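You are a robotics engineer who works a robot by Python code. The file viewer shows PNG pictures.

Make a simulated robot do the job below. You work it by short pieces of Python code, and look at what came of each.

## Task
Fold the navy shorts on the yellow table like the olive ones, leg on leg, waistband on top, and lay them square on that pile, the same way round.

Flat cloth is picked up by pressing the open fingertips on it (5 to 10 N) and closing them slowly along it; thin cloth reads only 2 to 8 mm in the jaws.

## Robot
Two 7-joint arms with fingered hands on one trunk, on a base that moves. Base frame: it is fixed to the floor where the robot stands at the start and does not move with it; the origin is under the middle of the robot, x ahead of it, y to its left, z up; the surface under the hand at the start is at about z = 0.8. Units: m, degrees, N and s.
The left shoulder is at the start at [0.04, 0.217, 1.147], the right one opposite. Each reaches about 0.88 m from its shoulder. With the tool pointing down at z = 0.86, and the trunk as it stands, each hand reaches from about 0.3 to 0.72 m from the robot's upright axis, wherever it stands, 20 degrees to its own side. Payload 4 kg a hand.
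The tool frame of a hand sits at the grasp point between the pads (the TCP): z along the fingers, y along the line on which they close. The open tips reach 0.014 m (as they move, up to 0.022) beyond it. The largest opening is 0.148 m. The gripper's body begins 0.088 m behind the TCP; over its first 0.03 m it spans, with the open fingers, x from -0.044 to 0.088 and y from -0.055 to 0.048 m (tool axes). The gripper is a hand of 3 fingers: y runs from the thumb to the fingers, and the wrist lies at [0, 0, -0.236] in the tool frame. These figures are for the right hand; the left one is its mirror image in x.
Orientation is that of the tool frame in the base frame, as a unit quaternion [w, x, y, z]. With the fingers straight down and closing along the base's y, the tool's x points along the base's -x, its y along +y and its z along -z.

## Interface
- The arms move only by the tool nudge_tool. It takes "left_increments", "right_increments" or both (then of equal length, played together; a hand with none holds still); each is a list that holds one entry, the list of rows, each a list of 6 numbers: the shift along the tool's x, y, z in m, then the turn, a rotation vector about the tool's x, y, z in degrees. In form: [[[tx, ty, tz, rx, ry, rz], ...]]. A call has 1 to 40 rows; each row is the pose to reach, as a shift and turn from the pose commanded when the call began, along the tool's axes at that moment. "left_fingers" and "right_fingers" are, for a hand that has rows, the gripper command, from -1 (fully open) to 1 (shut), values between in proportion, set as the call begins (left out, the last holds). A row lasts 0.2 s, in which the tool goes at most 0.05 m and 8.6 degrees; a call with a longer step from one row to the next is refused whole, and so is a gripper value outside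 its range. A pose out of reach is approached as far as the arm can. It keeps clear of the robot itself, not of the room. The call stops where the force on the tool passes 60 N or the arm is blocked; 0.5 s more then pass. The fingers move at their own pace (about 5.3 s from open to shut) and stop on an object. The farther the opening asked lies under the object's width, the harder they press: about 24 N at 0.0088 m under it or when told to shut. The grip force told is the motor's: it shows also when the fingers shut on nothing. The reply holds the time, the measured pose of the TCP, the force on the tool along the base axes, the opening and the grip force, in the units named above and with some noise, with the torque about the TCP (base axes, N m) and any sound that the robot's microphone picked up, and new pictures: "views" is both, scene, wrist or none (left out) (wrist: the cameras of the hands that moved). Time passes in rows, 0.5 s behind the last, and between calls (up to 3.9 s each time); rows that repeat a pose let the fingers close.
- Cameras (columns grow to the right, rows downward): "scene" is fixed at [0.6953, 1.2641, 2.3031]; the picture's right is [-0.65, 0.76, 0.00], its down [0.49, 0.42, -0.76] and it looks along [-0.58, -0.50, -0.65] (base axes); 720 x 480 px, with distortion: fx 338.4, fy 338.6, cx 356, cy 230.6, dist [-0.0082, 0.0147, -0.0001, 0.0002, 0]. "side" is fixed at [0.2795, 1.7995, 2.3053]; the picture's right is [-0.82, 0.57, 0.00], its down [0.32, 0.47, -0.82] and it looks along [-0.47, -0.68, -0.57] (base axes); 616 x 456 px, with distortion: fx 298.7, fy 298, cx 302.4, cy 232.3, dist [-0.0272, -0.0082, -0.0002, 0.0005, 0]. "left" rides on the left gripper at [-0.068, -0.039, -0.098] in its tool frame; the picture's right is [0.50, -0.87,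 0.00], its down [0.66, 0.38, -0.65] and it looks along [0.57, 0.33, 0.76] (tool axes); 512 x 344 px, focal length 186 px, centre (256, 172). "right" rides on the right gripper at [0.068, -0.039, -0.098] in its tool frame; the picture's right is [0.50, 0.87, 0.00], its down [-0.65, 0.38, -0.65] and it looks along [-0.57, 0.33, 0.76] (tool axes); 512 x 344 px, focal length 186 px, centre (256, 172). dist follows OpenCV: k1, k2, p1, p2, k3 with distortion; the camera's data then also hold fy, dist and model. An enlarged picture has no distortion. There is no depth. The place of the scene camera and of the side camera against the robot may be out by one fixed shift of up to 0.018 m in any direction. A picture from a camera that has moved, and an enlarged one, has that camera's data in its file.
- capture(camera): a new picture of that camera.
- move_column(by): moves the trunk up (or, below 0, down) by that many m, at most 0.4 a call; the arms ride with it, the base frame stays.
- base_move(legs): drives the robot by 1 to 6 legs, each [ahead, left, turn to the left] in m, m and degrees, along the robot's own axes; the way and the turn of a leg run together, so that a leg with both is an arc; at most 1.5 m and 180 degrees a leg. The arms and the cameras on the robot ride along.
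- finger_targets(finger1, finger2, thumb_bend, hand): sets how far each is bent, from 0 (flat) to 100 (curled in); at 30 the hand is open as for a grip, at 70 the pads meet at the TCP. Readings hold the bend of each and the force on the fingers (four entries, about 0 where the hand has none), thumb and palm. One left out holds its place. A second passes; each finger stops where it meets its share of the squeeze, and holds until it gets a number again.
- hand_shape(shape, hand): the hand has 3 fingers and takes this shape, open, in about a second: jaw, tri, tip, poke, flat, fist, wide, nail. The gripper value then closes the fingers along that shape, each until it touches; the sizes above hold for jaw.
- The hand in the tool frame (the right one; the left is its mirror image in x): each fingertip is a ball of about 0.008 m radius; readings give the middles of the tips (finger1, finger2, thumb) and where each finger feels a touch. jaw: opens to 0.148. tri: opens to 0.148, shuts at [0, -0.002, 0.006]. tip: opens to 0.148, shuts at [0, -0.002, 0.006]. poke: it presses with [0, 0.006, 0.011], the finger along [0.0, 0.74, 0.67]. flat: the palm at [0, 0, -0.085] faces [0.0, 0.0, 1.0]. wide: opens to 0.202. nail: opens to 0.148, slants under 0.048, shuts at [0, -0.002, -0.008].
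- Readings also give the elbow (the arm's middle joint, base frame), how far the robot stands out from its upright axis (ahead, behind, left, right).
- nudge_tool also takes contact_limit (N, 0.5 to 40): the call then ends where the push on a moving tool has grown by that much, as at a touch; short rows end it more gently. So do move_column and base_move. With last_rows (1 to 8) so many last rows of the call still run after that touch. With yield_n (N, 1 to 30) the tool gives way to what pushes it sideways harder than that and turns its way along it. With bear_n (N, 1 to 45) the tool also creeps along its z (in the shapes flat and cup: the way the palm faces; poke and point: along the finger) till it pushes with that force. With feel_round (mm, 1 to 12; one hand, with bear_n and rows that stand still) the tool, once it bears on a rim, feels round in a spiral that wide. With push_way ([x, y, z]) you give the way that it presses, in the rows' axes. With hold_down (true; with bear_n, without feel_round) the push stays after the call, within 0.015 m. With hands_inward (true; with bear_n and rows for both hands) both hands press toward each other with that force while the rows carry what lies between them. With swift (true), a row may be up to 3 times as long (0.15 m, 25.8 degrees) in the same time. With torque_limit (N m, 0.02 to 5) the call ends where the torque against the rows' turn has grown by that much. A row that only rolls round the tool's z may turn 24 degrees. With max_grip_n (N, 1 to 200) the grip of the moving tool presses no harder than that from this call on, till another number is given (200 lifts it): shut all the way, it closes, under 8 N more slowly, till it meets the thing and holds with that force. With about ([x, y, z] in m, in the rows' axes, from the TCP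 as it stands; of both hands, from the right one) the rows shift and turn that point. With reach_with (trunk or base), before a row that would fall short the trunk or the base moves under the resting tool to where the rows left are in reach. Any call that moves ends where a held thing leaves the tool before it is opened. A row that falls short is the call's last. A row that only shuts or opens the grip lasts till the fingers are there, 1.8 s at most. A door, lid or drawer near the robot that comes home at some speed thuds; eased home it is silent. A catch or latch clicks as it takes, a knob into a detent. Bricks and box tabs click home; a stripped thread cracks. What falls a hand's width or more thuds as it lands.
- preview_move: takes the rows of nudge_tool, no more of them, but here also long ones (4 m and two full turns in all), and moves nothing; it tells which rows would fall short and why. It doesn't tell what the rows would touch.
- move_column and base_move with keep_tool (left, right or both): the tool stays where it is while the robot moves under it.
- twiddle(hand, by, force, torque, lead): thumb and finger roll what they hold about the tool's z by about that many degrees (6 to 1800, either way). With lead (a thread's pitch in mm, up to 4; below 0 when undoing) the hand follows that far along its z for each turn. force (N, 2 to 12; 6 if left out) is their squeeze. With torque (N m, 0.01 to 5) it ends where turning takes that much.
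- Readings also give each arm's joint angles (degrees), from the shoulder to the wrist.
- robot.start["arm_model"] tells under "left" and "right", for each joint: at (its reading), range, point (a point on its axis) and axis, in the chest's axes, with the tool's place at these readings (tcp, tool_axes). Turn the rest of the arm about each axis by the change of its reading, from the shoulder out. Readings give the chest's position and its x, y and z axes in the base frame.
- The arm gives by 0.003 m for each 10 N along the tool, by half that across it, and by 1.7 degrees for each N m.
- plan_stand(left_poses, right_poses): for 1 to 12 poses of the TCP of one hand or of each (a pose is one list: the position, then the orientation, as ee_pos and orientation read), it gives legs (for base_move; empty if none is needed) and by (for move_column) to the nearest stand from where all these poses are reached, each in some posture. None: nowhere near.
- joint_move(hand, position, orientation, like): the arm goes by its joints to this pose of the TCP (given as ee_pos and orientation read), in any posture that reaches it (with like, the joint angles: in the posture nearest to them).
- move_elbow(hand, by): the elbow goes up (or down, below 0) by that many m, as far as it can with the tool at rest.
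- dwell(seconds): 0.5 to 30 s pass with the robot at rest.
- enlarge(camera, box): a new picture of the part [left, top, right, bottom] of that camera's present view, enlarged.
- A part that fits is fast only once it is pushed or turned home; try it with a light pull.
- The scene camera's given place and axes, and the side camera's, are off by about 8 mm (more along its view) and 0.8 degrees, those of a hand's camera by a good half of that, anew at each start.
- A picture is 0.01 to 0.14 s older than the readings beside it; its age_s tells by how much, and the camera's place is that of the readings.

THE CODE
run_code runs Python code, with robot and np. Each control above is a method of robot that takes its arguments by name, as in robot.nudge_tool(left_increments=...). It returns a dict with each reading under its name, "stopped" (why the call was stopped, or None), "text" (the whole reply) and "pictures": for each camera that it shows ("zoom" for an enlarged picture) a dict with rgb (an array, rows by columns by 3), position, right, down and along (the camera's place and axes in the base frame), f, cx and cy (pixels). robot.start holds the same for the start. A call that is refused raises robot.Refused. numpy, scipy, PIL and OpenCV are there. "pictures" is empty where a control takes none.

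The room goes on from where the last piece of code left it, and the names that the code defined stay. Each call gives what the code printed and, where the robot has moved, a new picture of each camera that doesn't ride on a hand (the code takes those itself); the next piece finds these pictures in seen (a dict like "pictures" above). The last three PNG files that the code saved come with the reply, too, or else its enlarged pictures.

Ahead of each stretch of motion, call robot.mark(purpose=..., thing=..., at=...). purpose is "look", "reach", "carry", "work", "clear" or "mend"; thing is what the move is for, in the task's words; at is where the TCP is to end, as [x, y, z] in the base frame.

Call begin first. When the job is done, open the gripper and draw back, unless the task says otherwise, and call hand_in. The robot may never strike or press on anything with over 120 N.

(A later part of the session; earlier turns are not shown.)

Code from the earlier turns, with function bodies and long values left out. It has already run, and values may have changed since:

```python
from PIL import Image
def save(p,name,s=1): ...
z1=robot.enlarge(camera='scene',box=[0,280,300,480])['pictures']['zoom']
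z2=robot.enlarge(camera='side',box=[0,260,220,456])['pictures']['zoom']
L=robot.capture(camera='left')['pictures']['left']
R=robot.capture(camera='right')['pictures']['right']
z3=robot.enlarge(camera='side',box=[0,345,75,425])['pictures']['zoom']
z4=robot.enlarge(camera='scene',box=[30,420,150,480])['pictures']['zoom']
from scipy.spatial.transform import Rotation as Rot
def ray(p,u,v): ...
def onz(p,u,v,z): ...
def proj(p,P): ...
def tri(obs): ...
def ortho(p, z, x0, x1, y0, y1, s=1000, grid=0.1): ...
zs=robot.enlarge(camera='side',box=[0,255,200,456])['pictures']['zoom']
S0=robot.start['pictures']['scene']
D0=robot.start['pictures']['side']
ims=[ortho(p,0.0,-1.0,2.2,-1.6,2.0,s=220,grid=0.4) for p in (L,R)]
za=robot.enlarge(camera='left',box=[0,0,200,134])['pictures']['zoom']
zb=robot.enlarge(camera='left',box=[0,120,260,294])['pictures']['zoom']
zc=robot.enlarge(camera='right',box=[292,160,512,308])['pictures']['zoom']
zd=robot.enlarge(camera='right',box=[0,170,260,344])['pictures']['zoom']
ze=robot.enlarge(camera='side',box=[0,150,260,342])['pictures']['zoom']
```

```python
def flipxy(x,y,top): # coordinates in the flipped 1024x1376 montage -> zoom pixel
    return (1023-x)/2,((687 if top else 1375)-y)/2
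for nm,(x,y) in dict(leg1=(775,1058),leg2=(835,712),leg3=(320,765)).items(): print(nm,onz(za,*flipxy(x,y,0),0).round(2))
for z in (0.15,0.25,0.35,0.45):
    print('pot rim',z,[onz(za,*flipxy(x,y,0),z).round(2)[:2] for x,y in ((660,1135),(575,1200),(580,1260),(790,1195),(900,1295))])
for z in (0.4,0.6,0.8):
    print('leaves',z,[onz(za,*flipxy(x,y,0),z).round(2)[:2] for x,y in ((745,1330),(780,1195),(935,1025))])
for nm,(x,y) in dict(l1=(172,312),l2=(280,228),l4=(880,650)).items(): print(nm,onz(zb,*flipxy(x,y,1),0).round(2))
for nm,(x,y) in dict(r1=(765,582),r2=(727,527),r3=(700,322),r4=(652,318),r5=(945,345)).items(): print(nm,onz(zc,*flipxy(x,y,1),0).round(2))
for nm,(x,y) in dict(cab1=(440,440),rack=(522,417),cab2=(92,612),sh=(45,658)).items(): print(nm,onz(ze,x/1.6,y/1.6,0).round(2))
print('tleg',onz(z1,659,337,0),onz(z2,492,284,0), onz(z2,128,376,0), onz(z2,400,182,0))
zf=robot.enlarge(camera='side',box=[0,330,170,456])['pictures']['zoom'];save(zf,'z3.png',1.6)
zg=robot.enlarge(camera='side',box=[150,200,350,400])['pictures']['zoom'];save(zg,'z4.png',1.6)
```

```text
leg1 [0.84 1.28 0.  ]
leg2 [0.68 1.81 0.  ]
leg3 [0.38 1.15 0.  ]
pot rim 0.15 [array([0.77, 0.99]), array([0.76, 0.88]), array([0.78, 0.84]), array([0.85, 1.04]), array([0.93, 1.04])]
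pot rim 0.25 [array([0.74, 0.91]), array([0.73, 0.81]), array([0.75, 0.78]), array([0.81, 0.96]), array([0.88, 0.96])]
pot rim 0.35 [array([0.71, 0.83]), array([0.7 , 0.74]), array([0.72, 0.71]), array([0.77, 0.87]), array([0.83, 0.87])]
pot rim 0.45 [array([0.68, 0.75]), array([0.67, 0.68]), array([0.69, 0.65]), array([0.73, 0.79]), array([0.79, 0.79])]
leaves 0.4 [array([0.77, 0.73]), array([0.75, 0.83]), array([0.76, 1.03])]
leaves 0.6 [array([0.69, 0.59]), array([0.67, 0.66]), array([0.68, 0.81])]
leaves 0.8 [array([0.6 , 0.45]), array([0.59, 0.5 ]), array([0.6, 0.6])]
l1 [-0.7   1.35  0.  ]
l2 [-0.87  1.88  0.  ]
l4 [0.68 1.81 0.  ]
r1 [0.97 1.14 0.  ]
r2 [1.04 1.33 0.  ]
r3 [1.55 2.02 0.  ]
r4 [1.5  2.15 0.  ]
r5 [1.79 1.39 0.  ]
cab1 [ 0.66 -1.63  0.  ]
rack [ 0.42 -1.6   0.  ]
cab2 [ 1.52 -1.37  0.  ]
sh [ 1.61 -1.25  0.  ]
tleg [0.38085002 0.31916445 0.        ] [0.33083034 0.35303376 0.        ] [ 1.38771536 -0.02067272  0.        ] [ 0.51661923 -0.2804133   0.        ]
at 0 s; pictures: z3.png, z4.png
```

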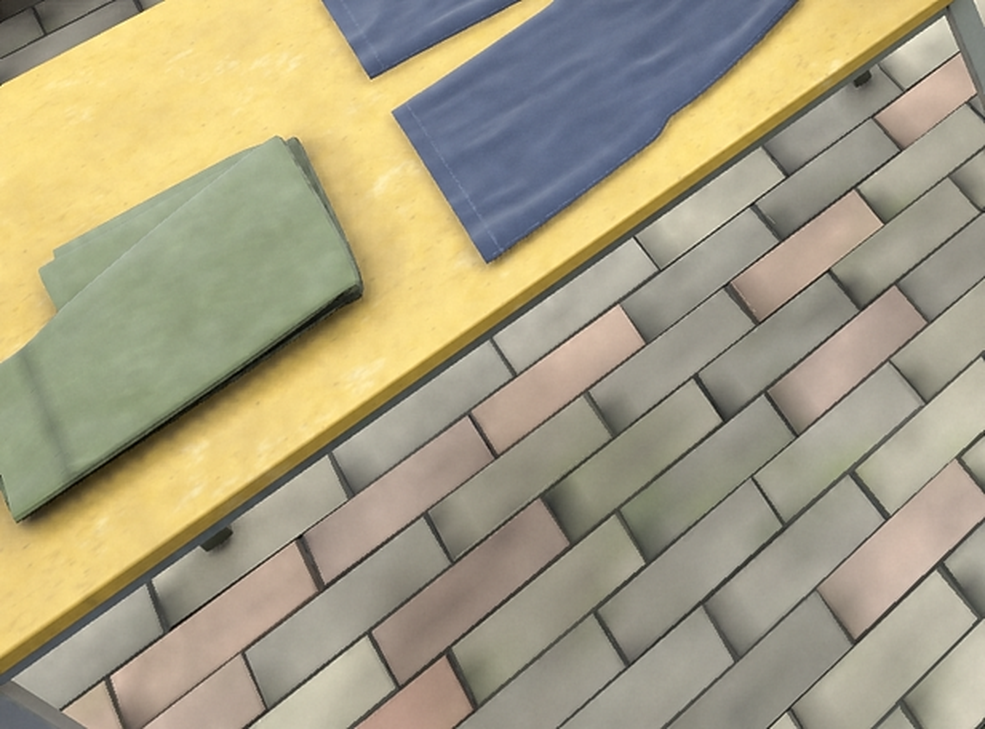

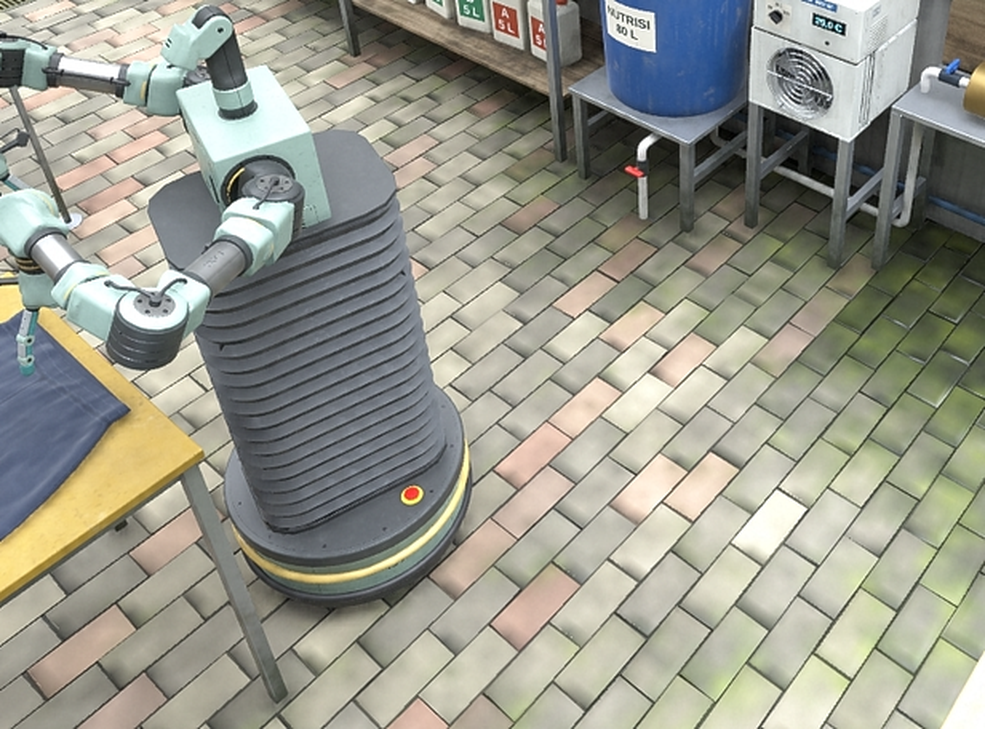

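```python
for nm,(x,y) in dict(r1=(765,582),r2=(727,527),r3=(700,322),r4=(652,318),r5=(945,345)).items(): print(nm,onz(zd,*flipxy(x,y,1),0).round(2))
for z in (0.9,0.95,1.0):
    print(z,[onz(zg,x/1.6,y/1.6,z).round(3)[:2].tolist() for x,y in ((148,205),(165,180),(340,130),(372,142),(396,180),(385,205),(200,280),(170,265))])
def enl(cam,box): return robot.enlarge(camera=cam,box=box)['pictures']['zoom']
A1=enl('scene',[120,285,270,385]);A2=enl('scene',[50,355,200,455]);B1=enl('side',[75,255,183,335]);B2=enl('side',[25,300,145,389])
save(A1,'z1.png',2);save(A2,'z2.png',2);save(B1,'z3.png',2)
```

```text
r1 [ 2.42 -1.05  0.  ]
r2 [ 2.63 -0.98  0.  ]
r3 [ 3.99 -0.95  0.  ]
r4 [ 3.95 -0.8   0.  ]
r5 [ 4.21 -1.69  0.  ]
0.9 [[0.224, -0.239], [0.175, -0.308], [-0.197, -0.275], [-0.24, -0.189], [-0.231, -0.028], [-0.18, 0.039], [0.193, 0.053], [0.23, -0.023]]
0.95 [[0.226, -0.167], [0.179, -0.233], [-0.18, -0.201], [-0.221, -0.119], [-0.213, 0.037], [-0.164, 0.101], [0.196, 0.115], [0.232, 0.042]]
1.0 [[0.228, -0.094], [0.183, -0.158], [-0.163, -0.128], [-0.203, -0.048], [-0.195, 0.102], [-0.147, 0.164], [0.199, 0.177], [0.234, 0.107]]
at 0 s; pictures: z1.png, z2.png, z3.png
```

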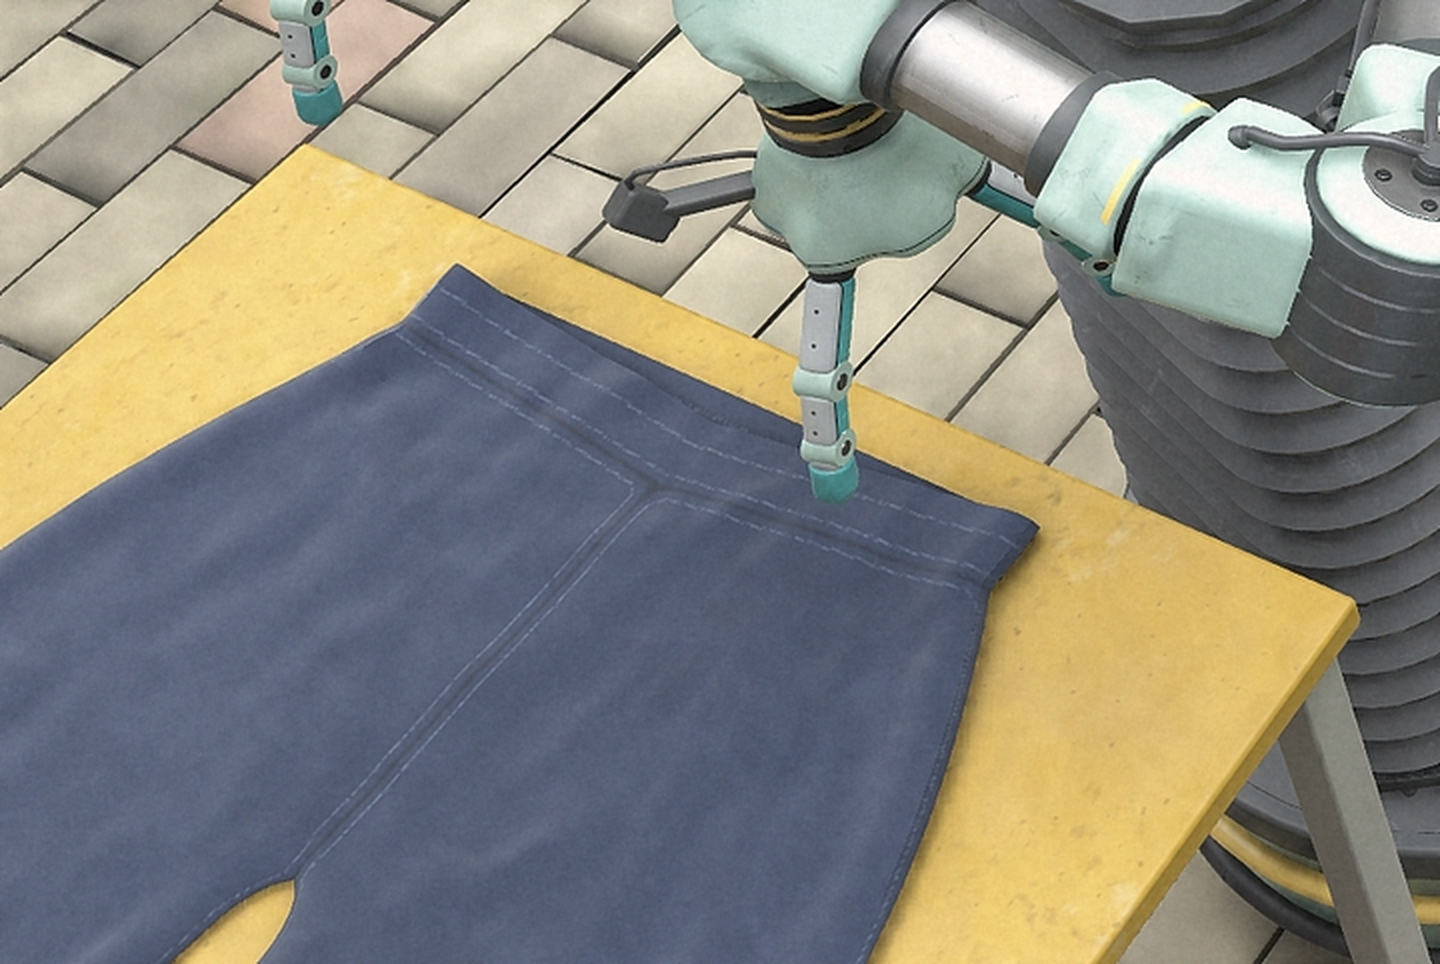

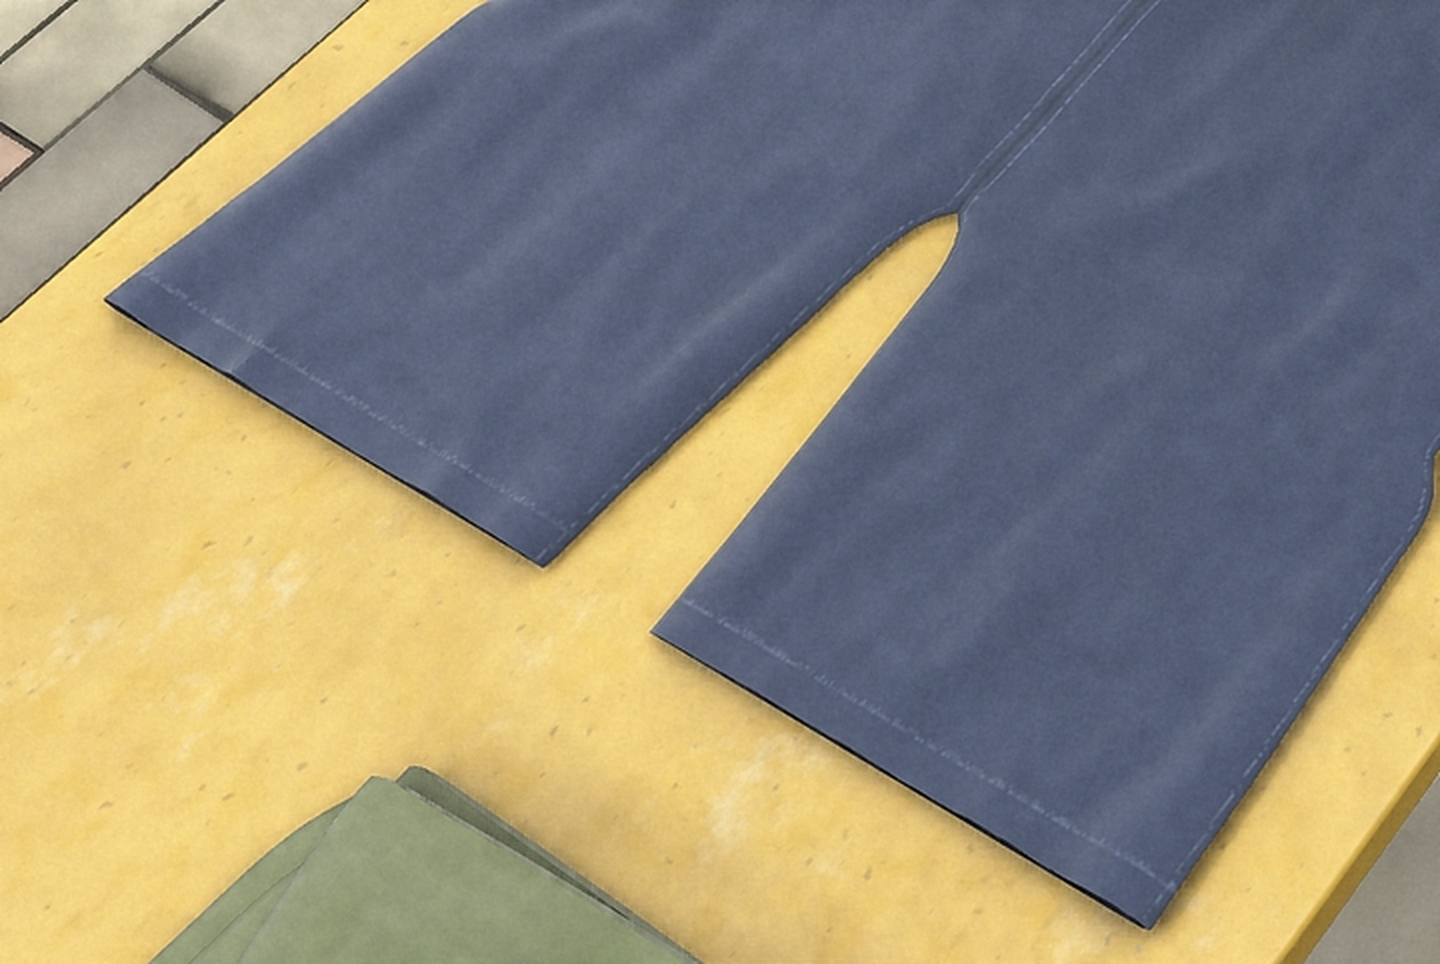

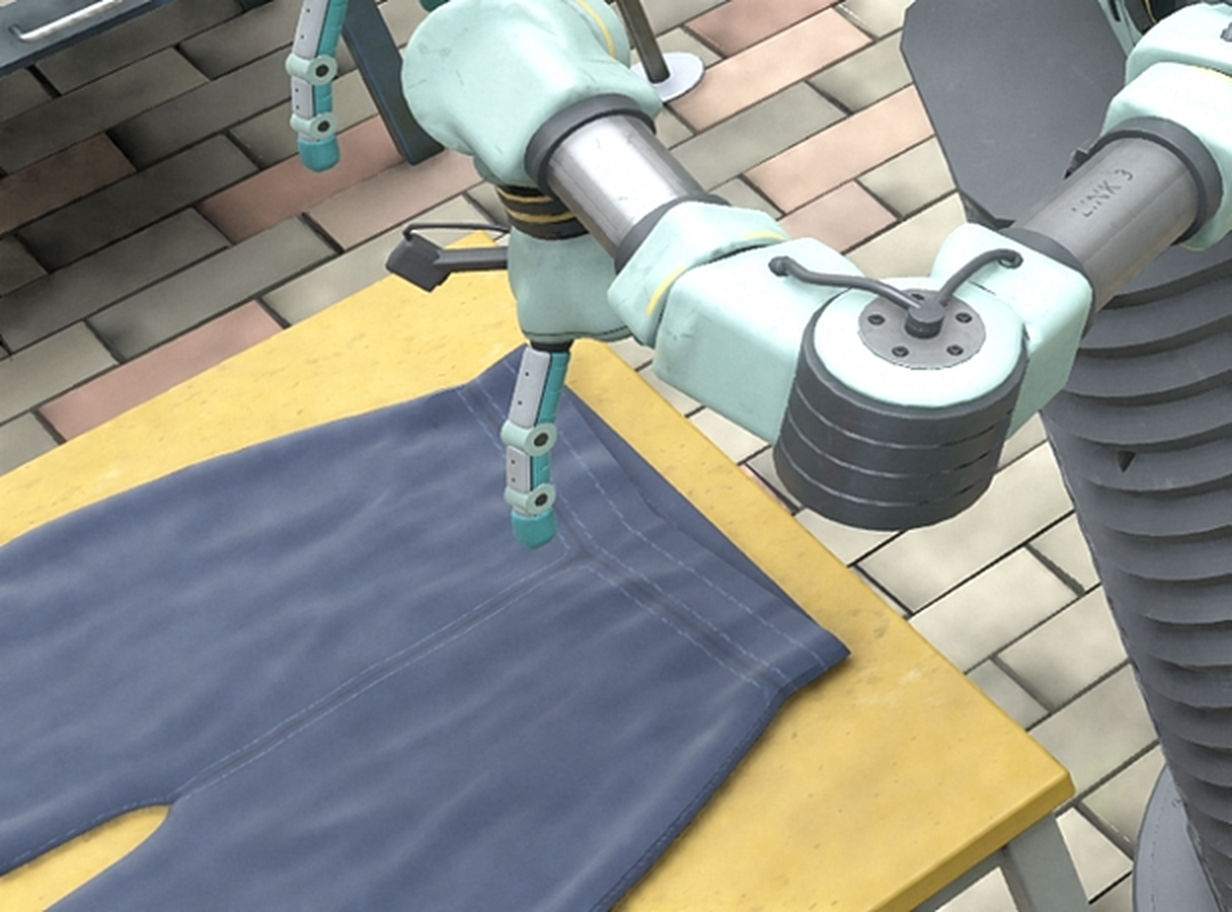

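```python
save(B2,'z1.png',2)
R1=enl('right',[90,0,290,134]);R2=enl('right',[150,150,350,284])
Image.fromarray(np.vstack([R1['rgb'],R2['rgb']]).astype(np.uint8)).resize((1024,1376),Image.LANCZOS).save('h.png')
R3=enl('right',[330,50,490,157]);L1=enl('left',[200,30,380,151])
Image.fromarray(np.vstack([R3['rgb'],L1['rgb']]).astype(np.uint8)).resize((1024,1376),Image.LANCZOS).save('h2.png')
```

```text
at 0 s; pictures: z1.png, h.png, h2.png
```

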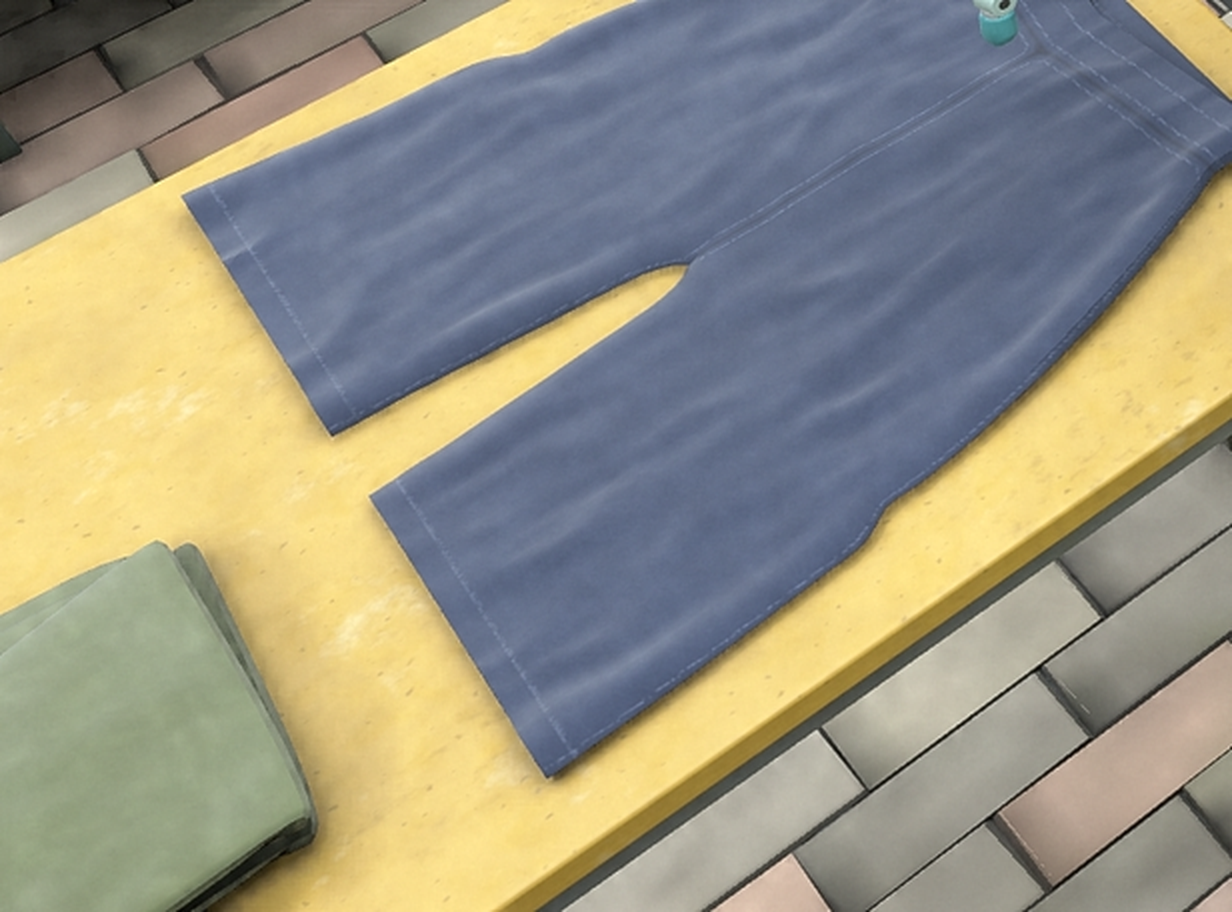

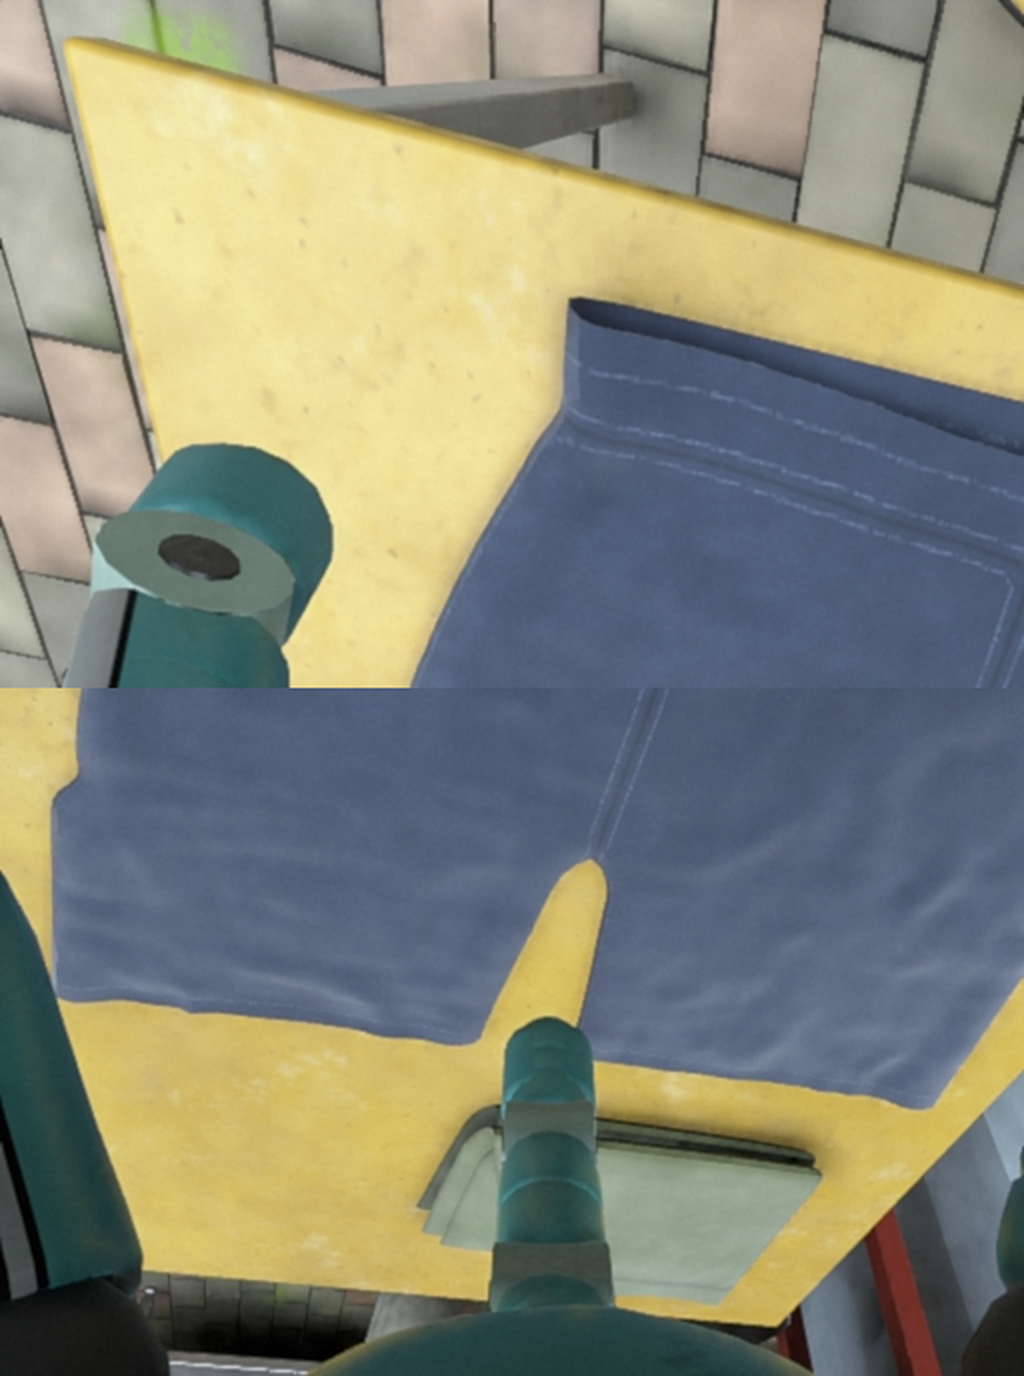

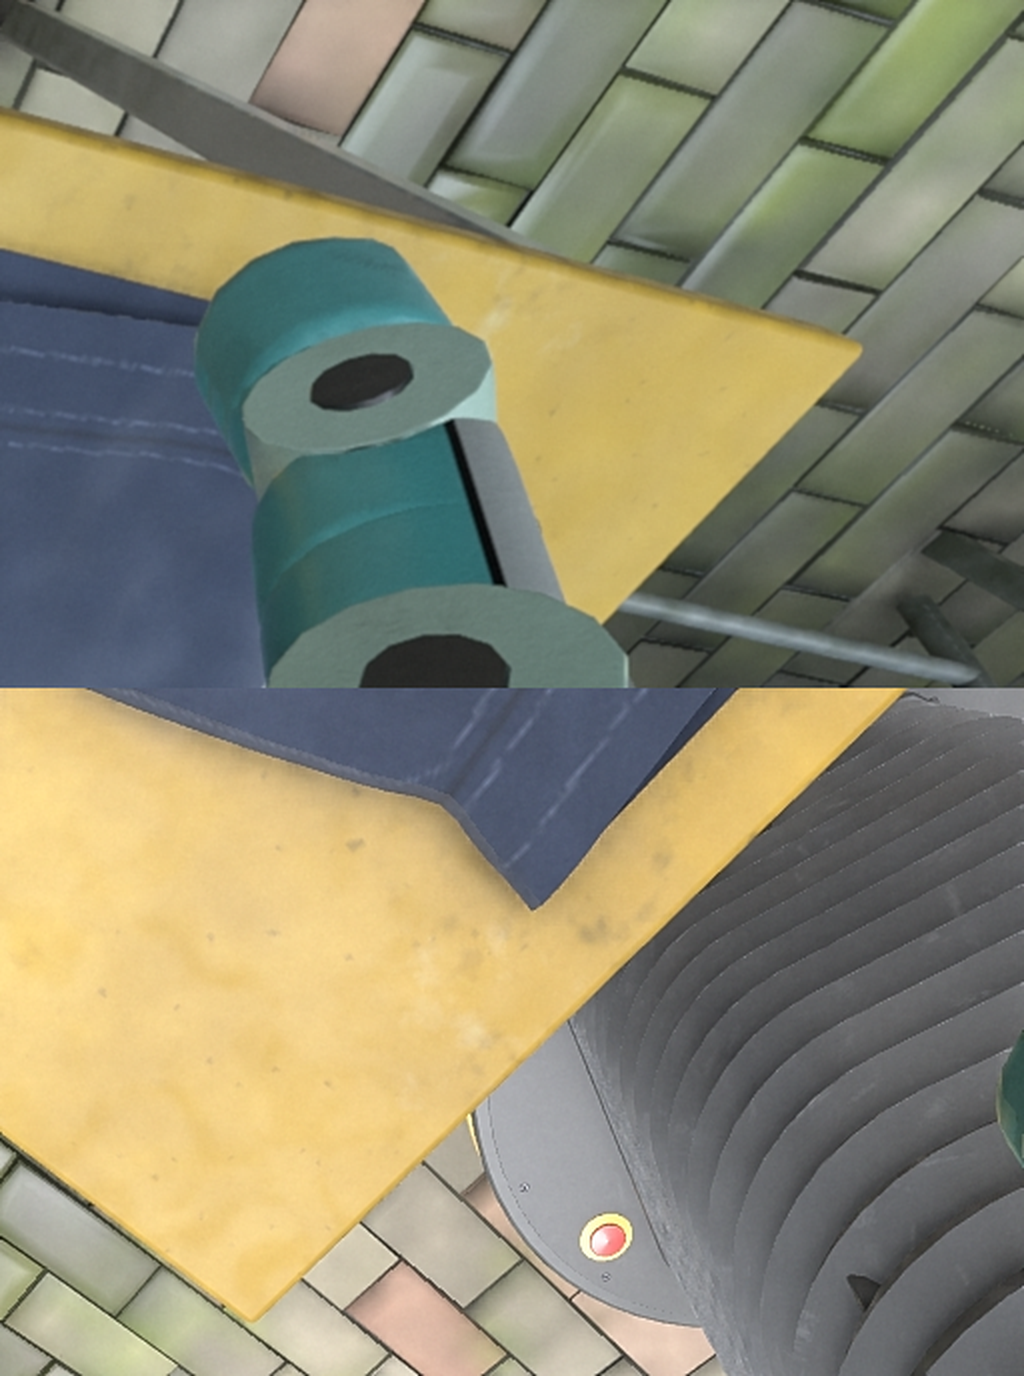

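```python
from scipy.optimize import least_squares
def qR(q): return Rot.from_quat([q[1],q[2],q[3],q[0]])
def Rq(r):
    q=r.as_quat();return [q[3],q[0],q[1],q[2]]
st=robot.start
def tips(r,h): return np.array(r[h+'_ee_pos'])+qR(r[h+'_orientation']).apply(np.array(r[h+'_fingertips']))
print(tips(st,'left'),tips(st,'right'))
def h2(x,y): return ((x-.5)/2,(y-.5)/2)
def hb(x,y): return ((x-.5)/2,(y-688.5)/2)
OBS={
'tL':[('scene',A1,h2(1355,601)),('side',B1,h2(1070,775)),('right',R3,h2(860,351)),('left',L1,hb(256,1319))],
'tR':[('scene',A1,h2(307,144)),('side',B1,h2(483,230)),('right',R1,h2(67,47))],
'wL':[('scene',A1,h2(1039,527)),('side',B1,h2(850,653)),('left',L1,hb(534,909))],
'wR':[('scene',A1,h2(457,263)),('right',R1,h2(570,299))],
'wbL':[('scene',A1,h2(992,589)),('side',B1,h2(784,700)),('left',L1,hb(441,803))],
'wbR':[('scene',A1,h2(401,322)),('side',B1,h2(465,384)),('right',R1,h2(562,404))],
'T':[('scene',A1,h2(651,488)),('side',B1,h2(582,553)),('right',R1,h2(1023,556))],
'cr':[('scene',A2,h2(957,212)),('side',B2,h2(690,264)),('right',R2,hb(591,858))],
'hLo':[('scene',A2,h2(1151,929)),('side',B2,h2(549,777)),('right',R2,hb(931,1108))],
'hLi':[('scene',A2,h2(651,632)),('side',B2,h2(370,496))],
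'hRi':[('scene',A2,h2(544,567)),('side',B2,h2(333,435)),('right',R2,hb(477,1044))],
'hRo':[('scene',A2,h2(105,299)),('side',B2,h2(182,195)),('right',R2,hb(58,999))],
'pNR':[('scene',A2,h2(375,777)),('side',B2,h2(157,542))],
'pNL':[('scene',z4,(1022/1.6,622/1.6)),('side',B2,h2(309,815)),('right',R2,hb(822,1174))],
'pFL':[('side',z3,(108/1.6,675/1.6)),('right',R2,hb(718,1303))],
'pHem':[('side',z3,(153/1.6,292/1.6)),('right',R2,hb(440,1244))],
}
KN=[('scene',A1,h2(833,484),tips(st,'left')[0]),('scene',A1,h2(318,106),tips(st,'right')[1]),
    ('side',B1,h2(533,530),tips(st,'left')[0]),('side',B1,h2(319,153),tips(st,'right')[1])]
cams=['scene','side','left','right']
def corr(p,c,cam=None):
    q=dict(p);r=Rot.from_rotvec(c[3:])
    q['position']=np.array(p['position'])+c[:3]
    for k in('right','down','along'):q[k]=r.apply(p[k])
    return q
names=list(OBS)
X0=np.array([onz(OBS[n][-1][1],*OBS[n][-1][2],0.8) for n in names])
def res(x):
    C={c:x[6*i:6*i+6] for i,c in enumerate(cams)};X=x[25:].reshape(-1,3);zt=x[24];r=[]
    for n,P in zip(names,X):
        for c,p,uv in OBS[n]:
            d=np.linalg.norm(P-p['position']);r+=list((proj(corr(p,C[c]),P)-uv)/p['f']*d/0.0015)
        if n in('tL','tR'): r.append((P[2]-zt)/0.001)
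        elif n[0]!='p': r.append((P[2]-zt-0.006)/0.003)
    for c,p,uv,P in KN:
        d=np.linalg.norm(P-p['position']);r+=list((proj(corr(p,C[c]),P)-uv)/p['f']*d/0.002)
    for c in cams:
        s=(0.012,0.014) if c in('scene','side') else (0.003,0.006)
        r+=list(C[c][:3]/s[0])+list(C[c][3:]/s[1])
    return np.array(r)
sol=least_squares(res,np.r_[np.zeros(24),0.8,X0.ravel()])
x=sol.x;CAL={c:x[6*i:6*i+6] for i,c in enumerate(cams)};ZT=x[24];PT=dict(zip(names,x[25:].reshape(-1,3)))
print(sol.cost,ZT,np.abs(sol.fun).max())
for c in cams:print(c,CAL[c][:3].round(4),np.degrees(CAL[c][3:]).round(2))
e=PT['tL']-PT['tR'];TH=np.arctan2(e[1],e[0])-np.pi/2;print(np.degrees(TH),np.linalg.norm(e))
RT=Rot.from_euler('z',TH)
def toT(P): return RT.inv().apply(P)
def frT(P): return RT.apply(P)
for n in names:print(n,PT[n].round(3),toT(PT[n]).round(3))
```

```text
[[0.45600684 0.2789447  1.05780377]
 [0.31380666 0.27982993 1.05793348]
 [0.38526066 0.1570871  1.05836513]] [[ 0.36926072 -0.05865626  1.09238748]
 [ 0.51215649 -0.05894206  1.09111589]
 [ 0.4412074  -0.18230041  1.09069919]]
47.81535149602634 0.7977077772787571 2.5585569056404016
scene [-0.0112 -0.0026 -0.0039] [ 0.16  1.48 -0.26]
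side [-0.0085 -0.0115  0.0022] [-0.28  0.7   0.25]
left [-0.0006  0.001   0.0001] [0.09 0.05 0.01]
right [-0.0038 -0.0036  0.0036] [0.48 0.16 0.12]
17.343068257070872 0.7212137135829044
tL [0.272 0.334 0.797] [0.359 0.238 0.797]
tR [ 0.487 -0.354  0.798] [ 0.359 -0.483  0.798]
wL [0.355 0.182 0.805] [0.393 0.068 0.805]
wR [ 0.473 -0.194  0.81 ] [ 0.393 -0.327  0.81 ]
wbL [0.393 0.195 0.804] [0.433 0.069 0.804]
wbR [ 0.511 -0.186  0.805] [ 0.432 -0.33   0.805]
T [0.473 0.006 0.8  ] [ 0.453 -0.136  0.8  ]
cr [0.69  0.079 0.8  ] [ 0.682 -0.13   0.8  ]
hLo [0.776 0.437 0.806] [0.871 0.186 0.806]
hLi [0.859 0.17  0.802] [ 0.871 -0.094  0.802]
hRi [0.879 0.105 0.801] [ 0.87  -0.162  0.801]
hRo [ 0.962 -0.163  0.808] [ 0.87  -0.442  0.808]
pNR [0.953 0.159 0.823] [ 0.957 -0.132  0.823]
pNL [0.876 0.407 0.823] [0.957 0.127 0.823]
pFL [1.121 0.486 0.823] [1.215 0.13  0.823]
pHem [1.143 0.204 0.816] [ 1.152 -0.146  0.816]
at 0 s; pictures: none, as the robot has not moved
```

```python
def C_(p,cam): return corr(p,CAL[cam])
def orthoT(p,z,u0,u1,v0,v1,s=1000,grid=0.05):
    q=dict(p)
    for k in('position','right','down','along'): q[k]=toT(np.array(p[k]))
    return ortho(q,z,u0,u1,v0,v1,s,grid)
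def onT(p,u,v,z): return toT(onz(p,u,v,z))
B3=enl('side',[0,335,95,425])
a=orthoT(C_(B3,'side'),0.823,0.9,1.3,-0.25,0.25,s=2000)
Image.fromarray(a).save('o.png')
b=orthoT(C_(enl('scene',[40,290,270,470]),'scene'),0.804,0.33,1.0,-0.52,0.27,s=1400)
Image.fromarray(b).save('o2.png')
print('far left corner',onT(C_(R2,'right'),*hb(778,1327),ZT))
B4=enl('side',[20,365,75,410]);save(B4,'z1.png',2)
```

```text
far left corner [1.3143588  0.23955439 0.79770778]
at 0 s; pictures: o.png, o2.png, z1.png
```

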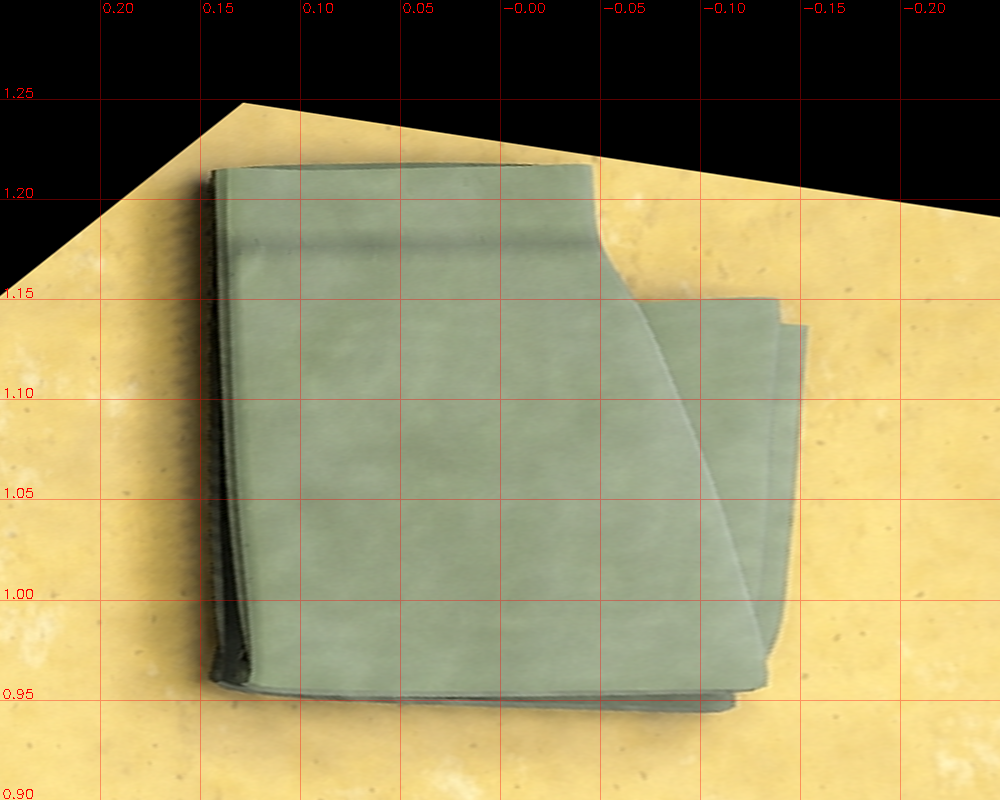

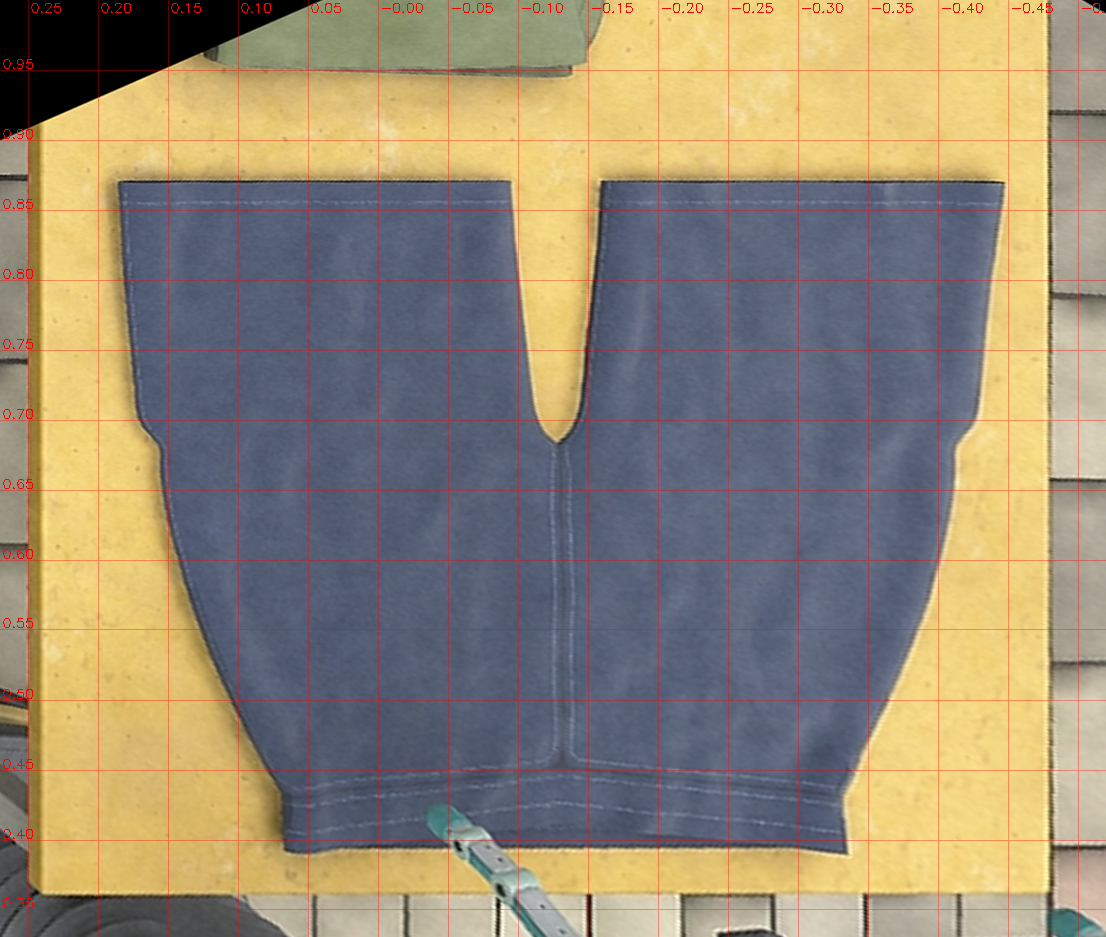

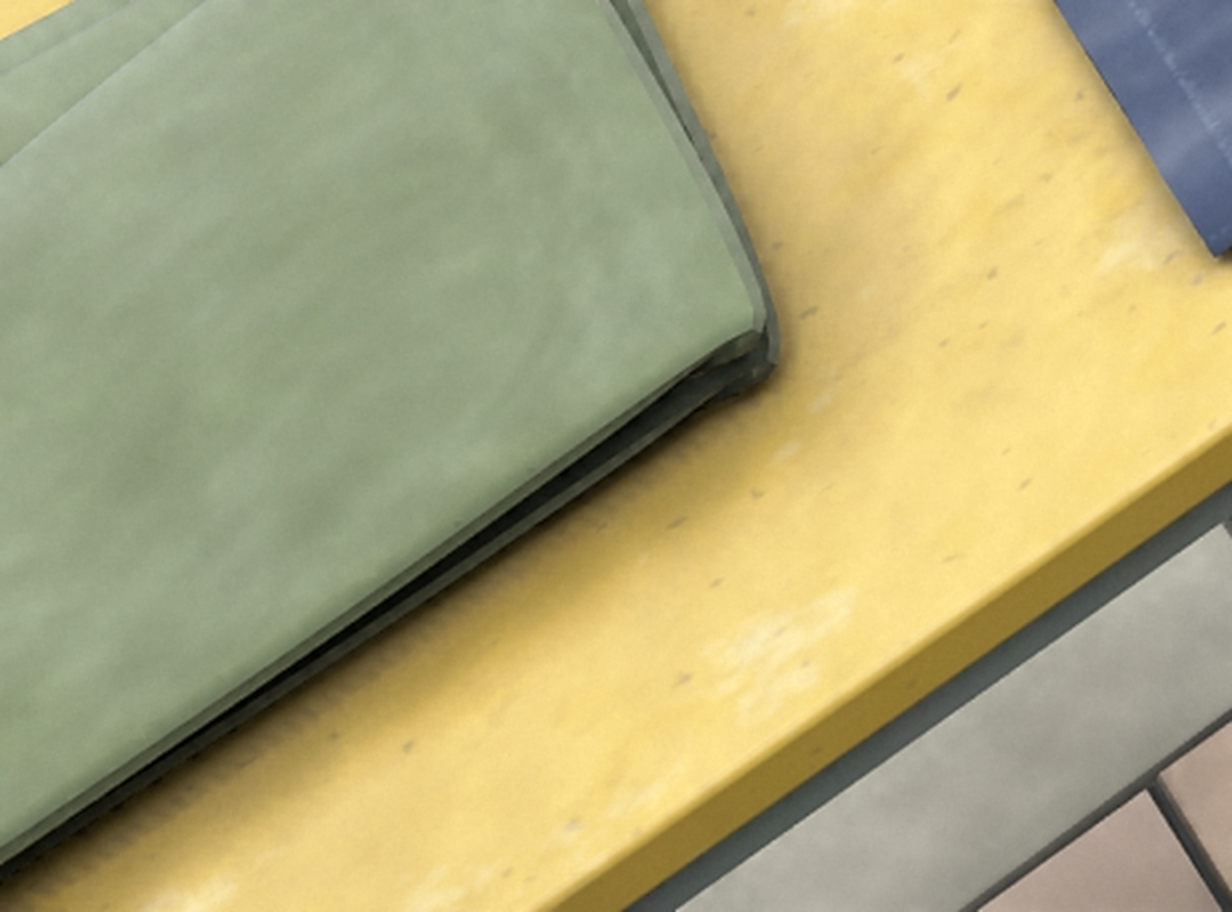

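```python
zl=enl('side',[160,320,215,400]);save(zl,'z1.png',1.5)
zc2=enl('side',[150,225,235,290]);save(zc2,'z2.png',2)
zr=enl('right',[170,0,240,47]);save(zr,'z3.png',2)
print(robot.preview_move(left_increments=[[[-0.1,0,0.1,0,0,0],[-0.3,0,0.25,0,0,0],[-0.5,0,0.25,0,0,0]]]))
```

```text
{'stopped': None, 'text': 'left hand would fall short: row 2, 3 (row 2: the arm is stretched; short by 0.005 m and 0.0 degrees; no clear posture reaches the last pose from here; it does with the base 0.3 m ahead and 0.0 to the left; with reach_with the robot looks for a place from which the rows are in reach)\nleft fingertips at the last pose, as now bent (base frame): [[0.956, 0.277, 0.812], [0.814, 0.278, 0.812], [0.885, 0.155, 0.812]]', 'left hand would fall short': 'row 2, 3 (row 2: the arm is stretched; short by 0.005 m and 0.0 degrees; no clear posture reaches the last pose from here; it does with the base 0.3 m ahead and 0.0 to the left; with reach_with the robot looks for a place from which the rows are in reach)', 'left fingertips at the last pose, as now bent (base frame)': [[0.956, 0.277, 0.812], [0.814, 0.278, 0.812], [0.885, 0.155, 0.812]], 'pictures': {}}
at 0 s; pictures: scene, side, z1.png, z2.png, z3.png
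```

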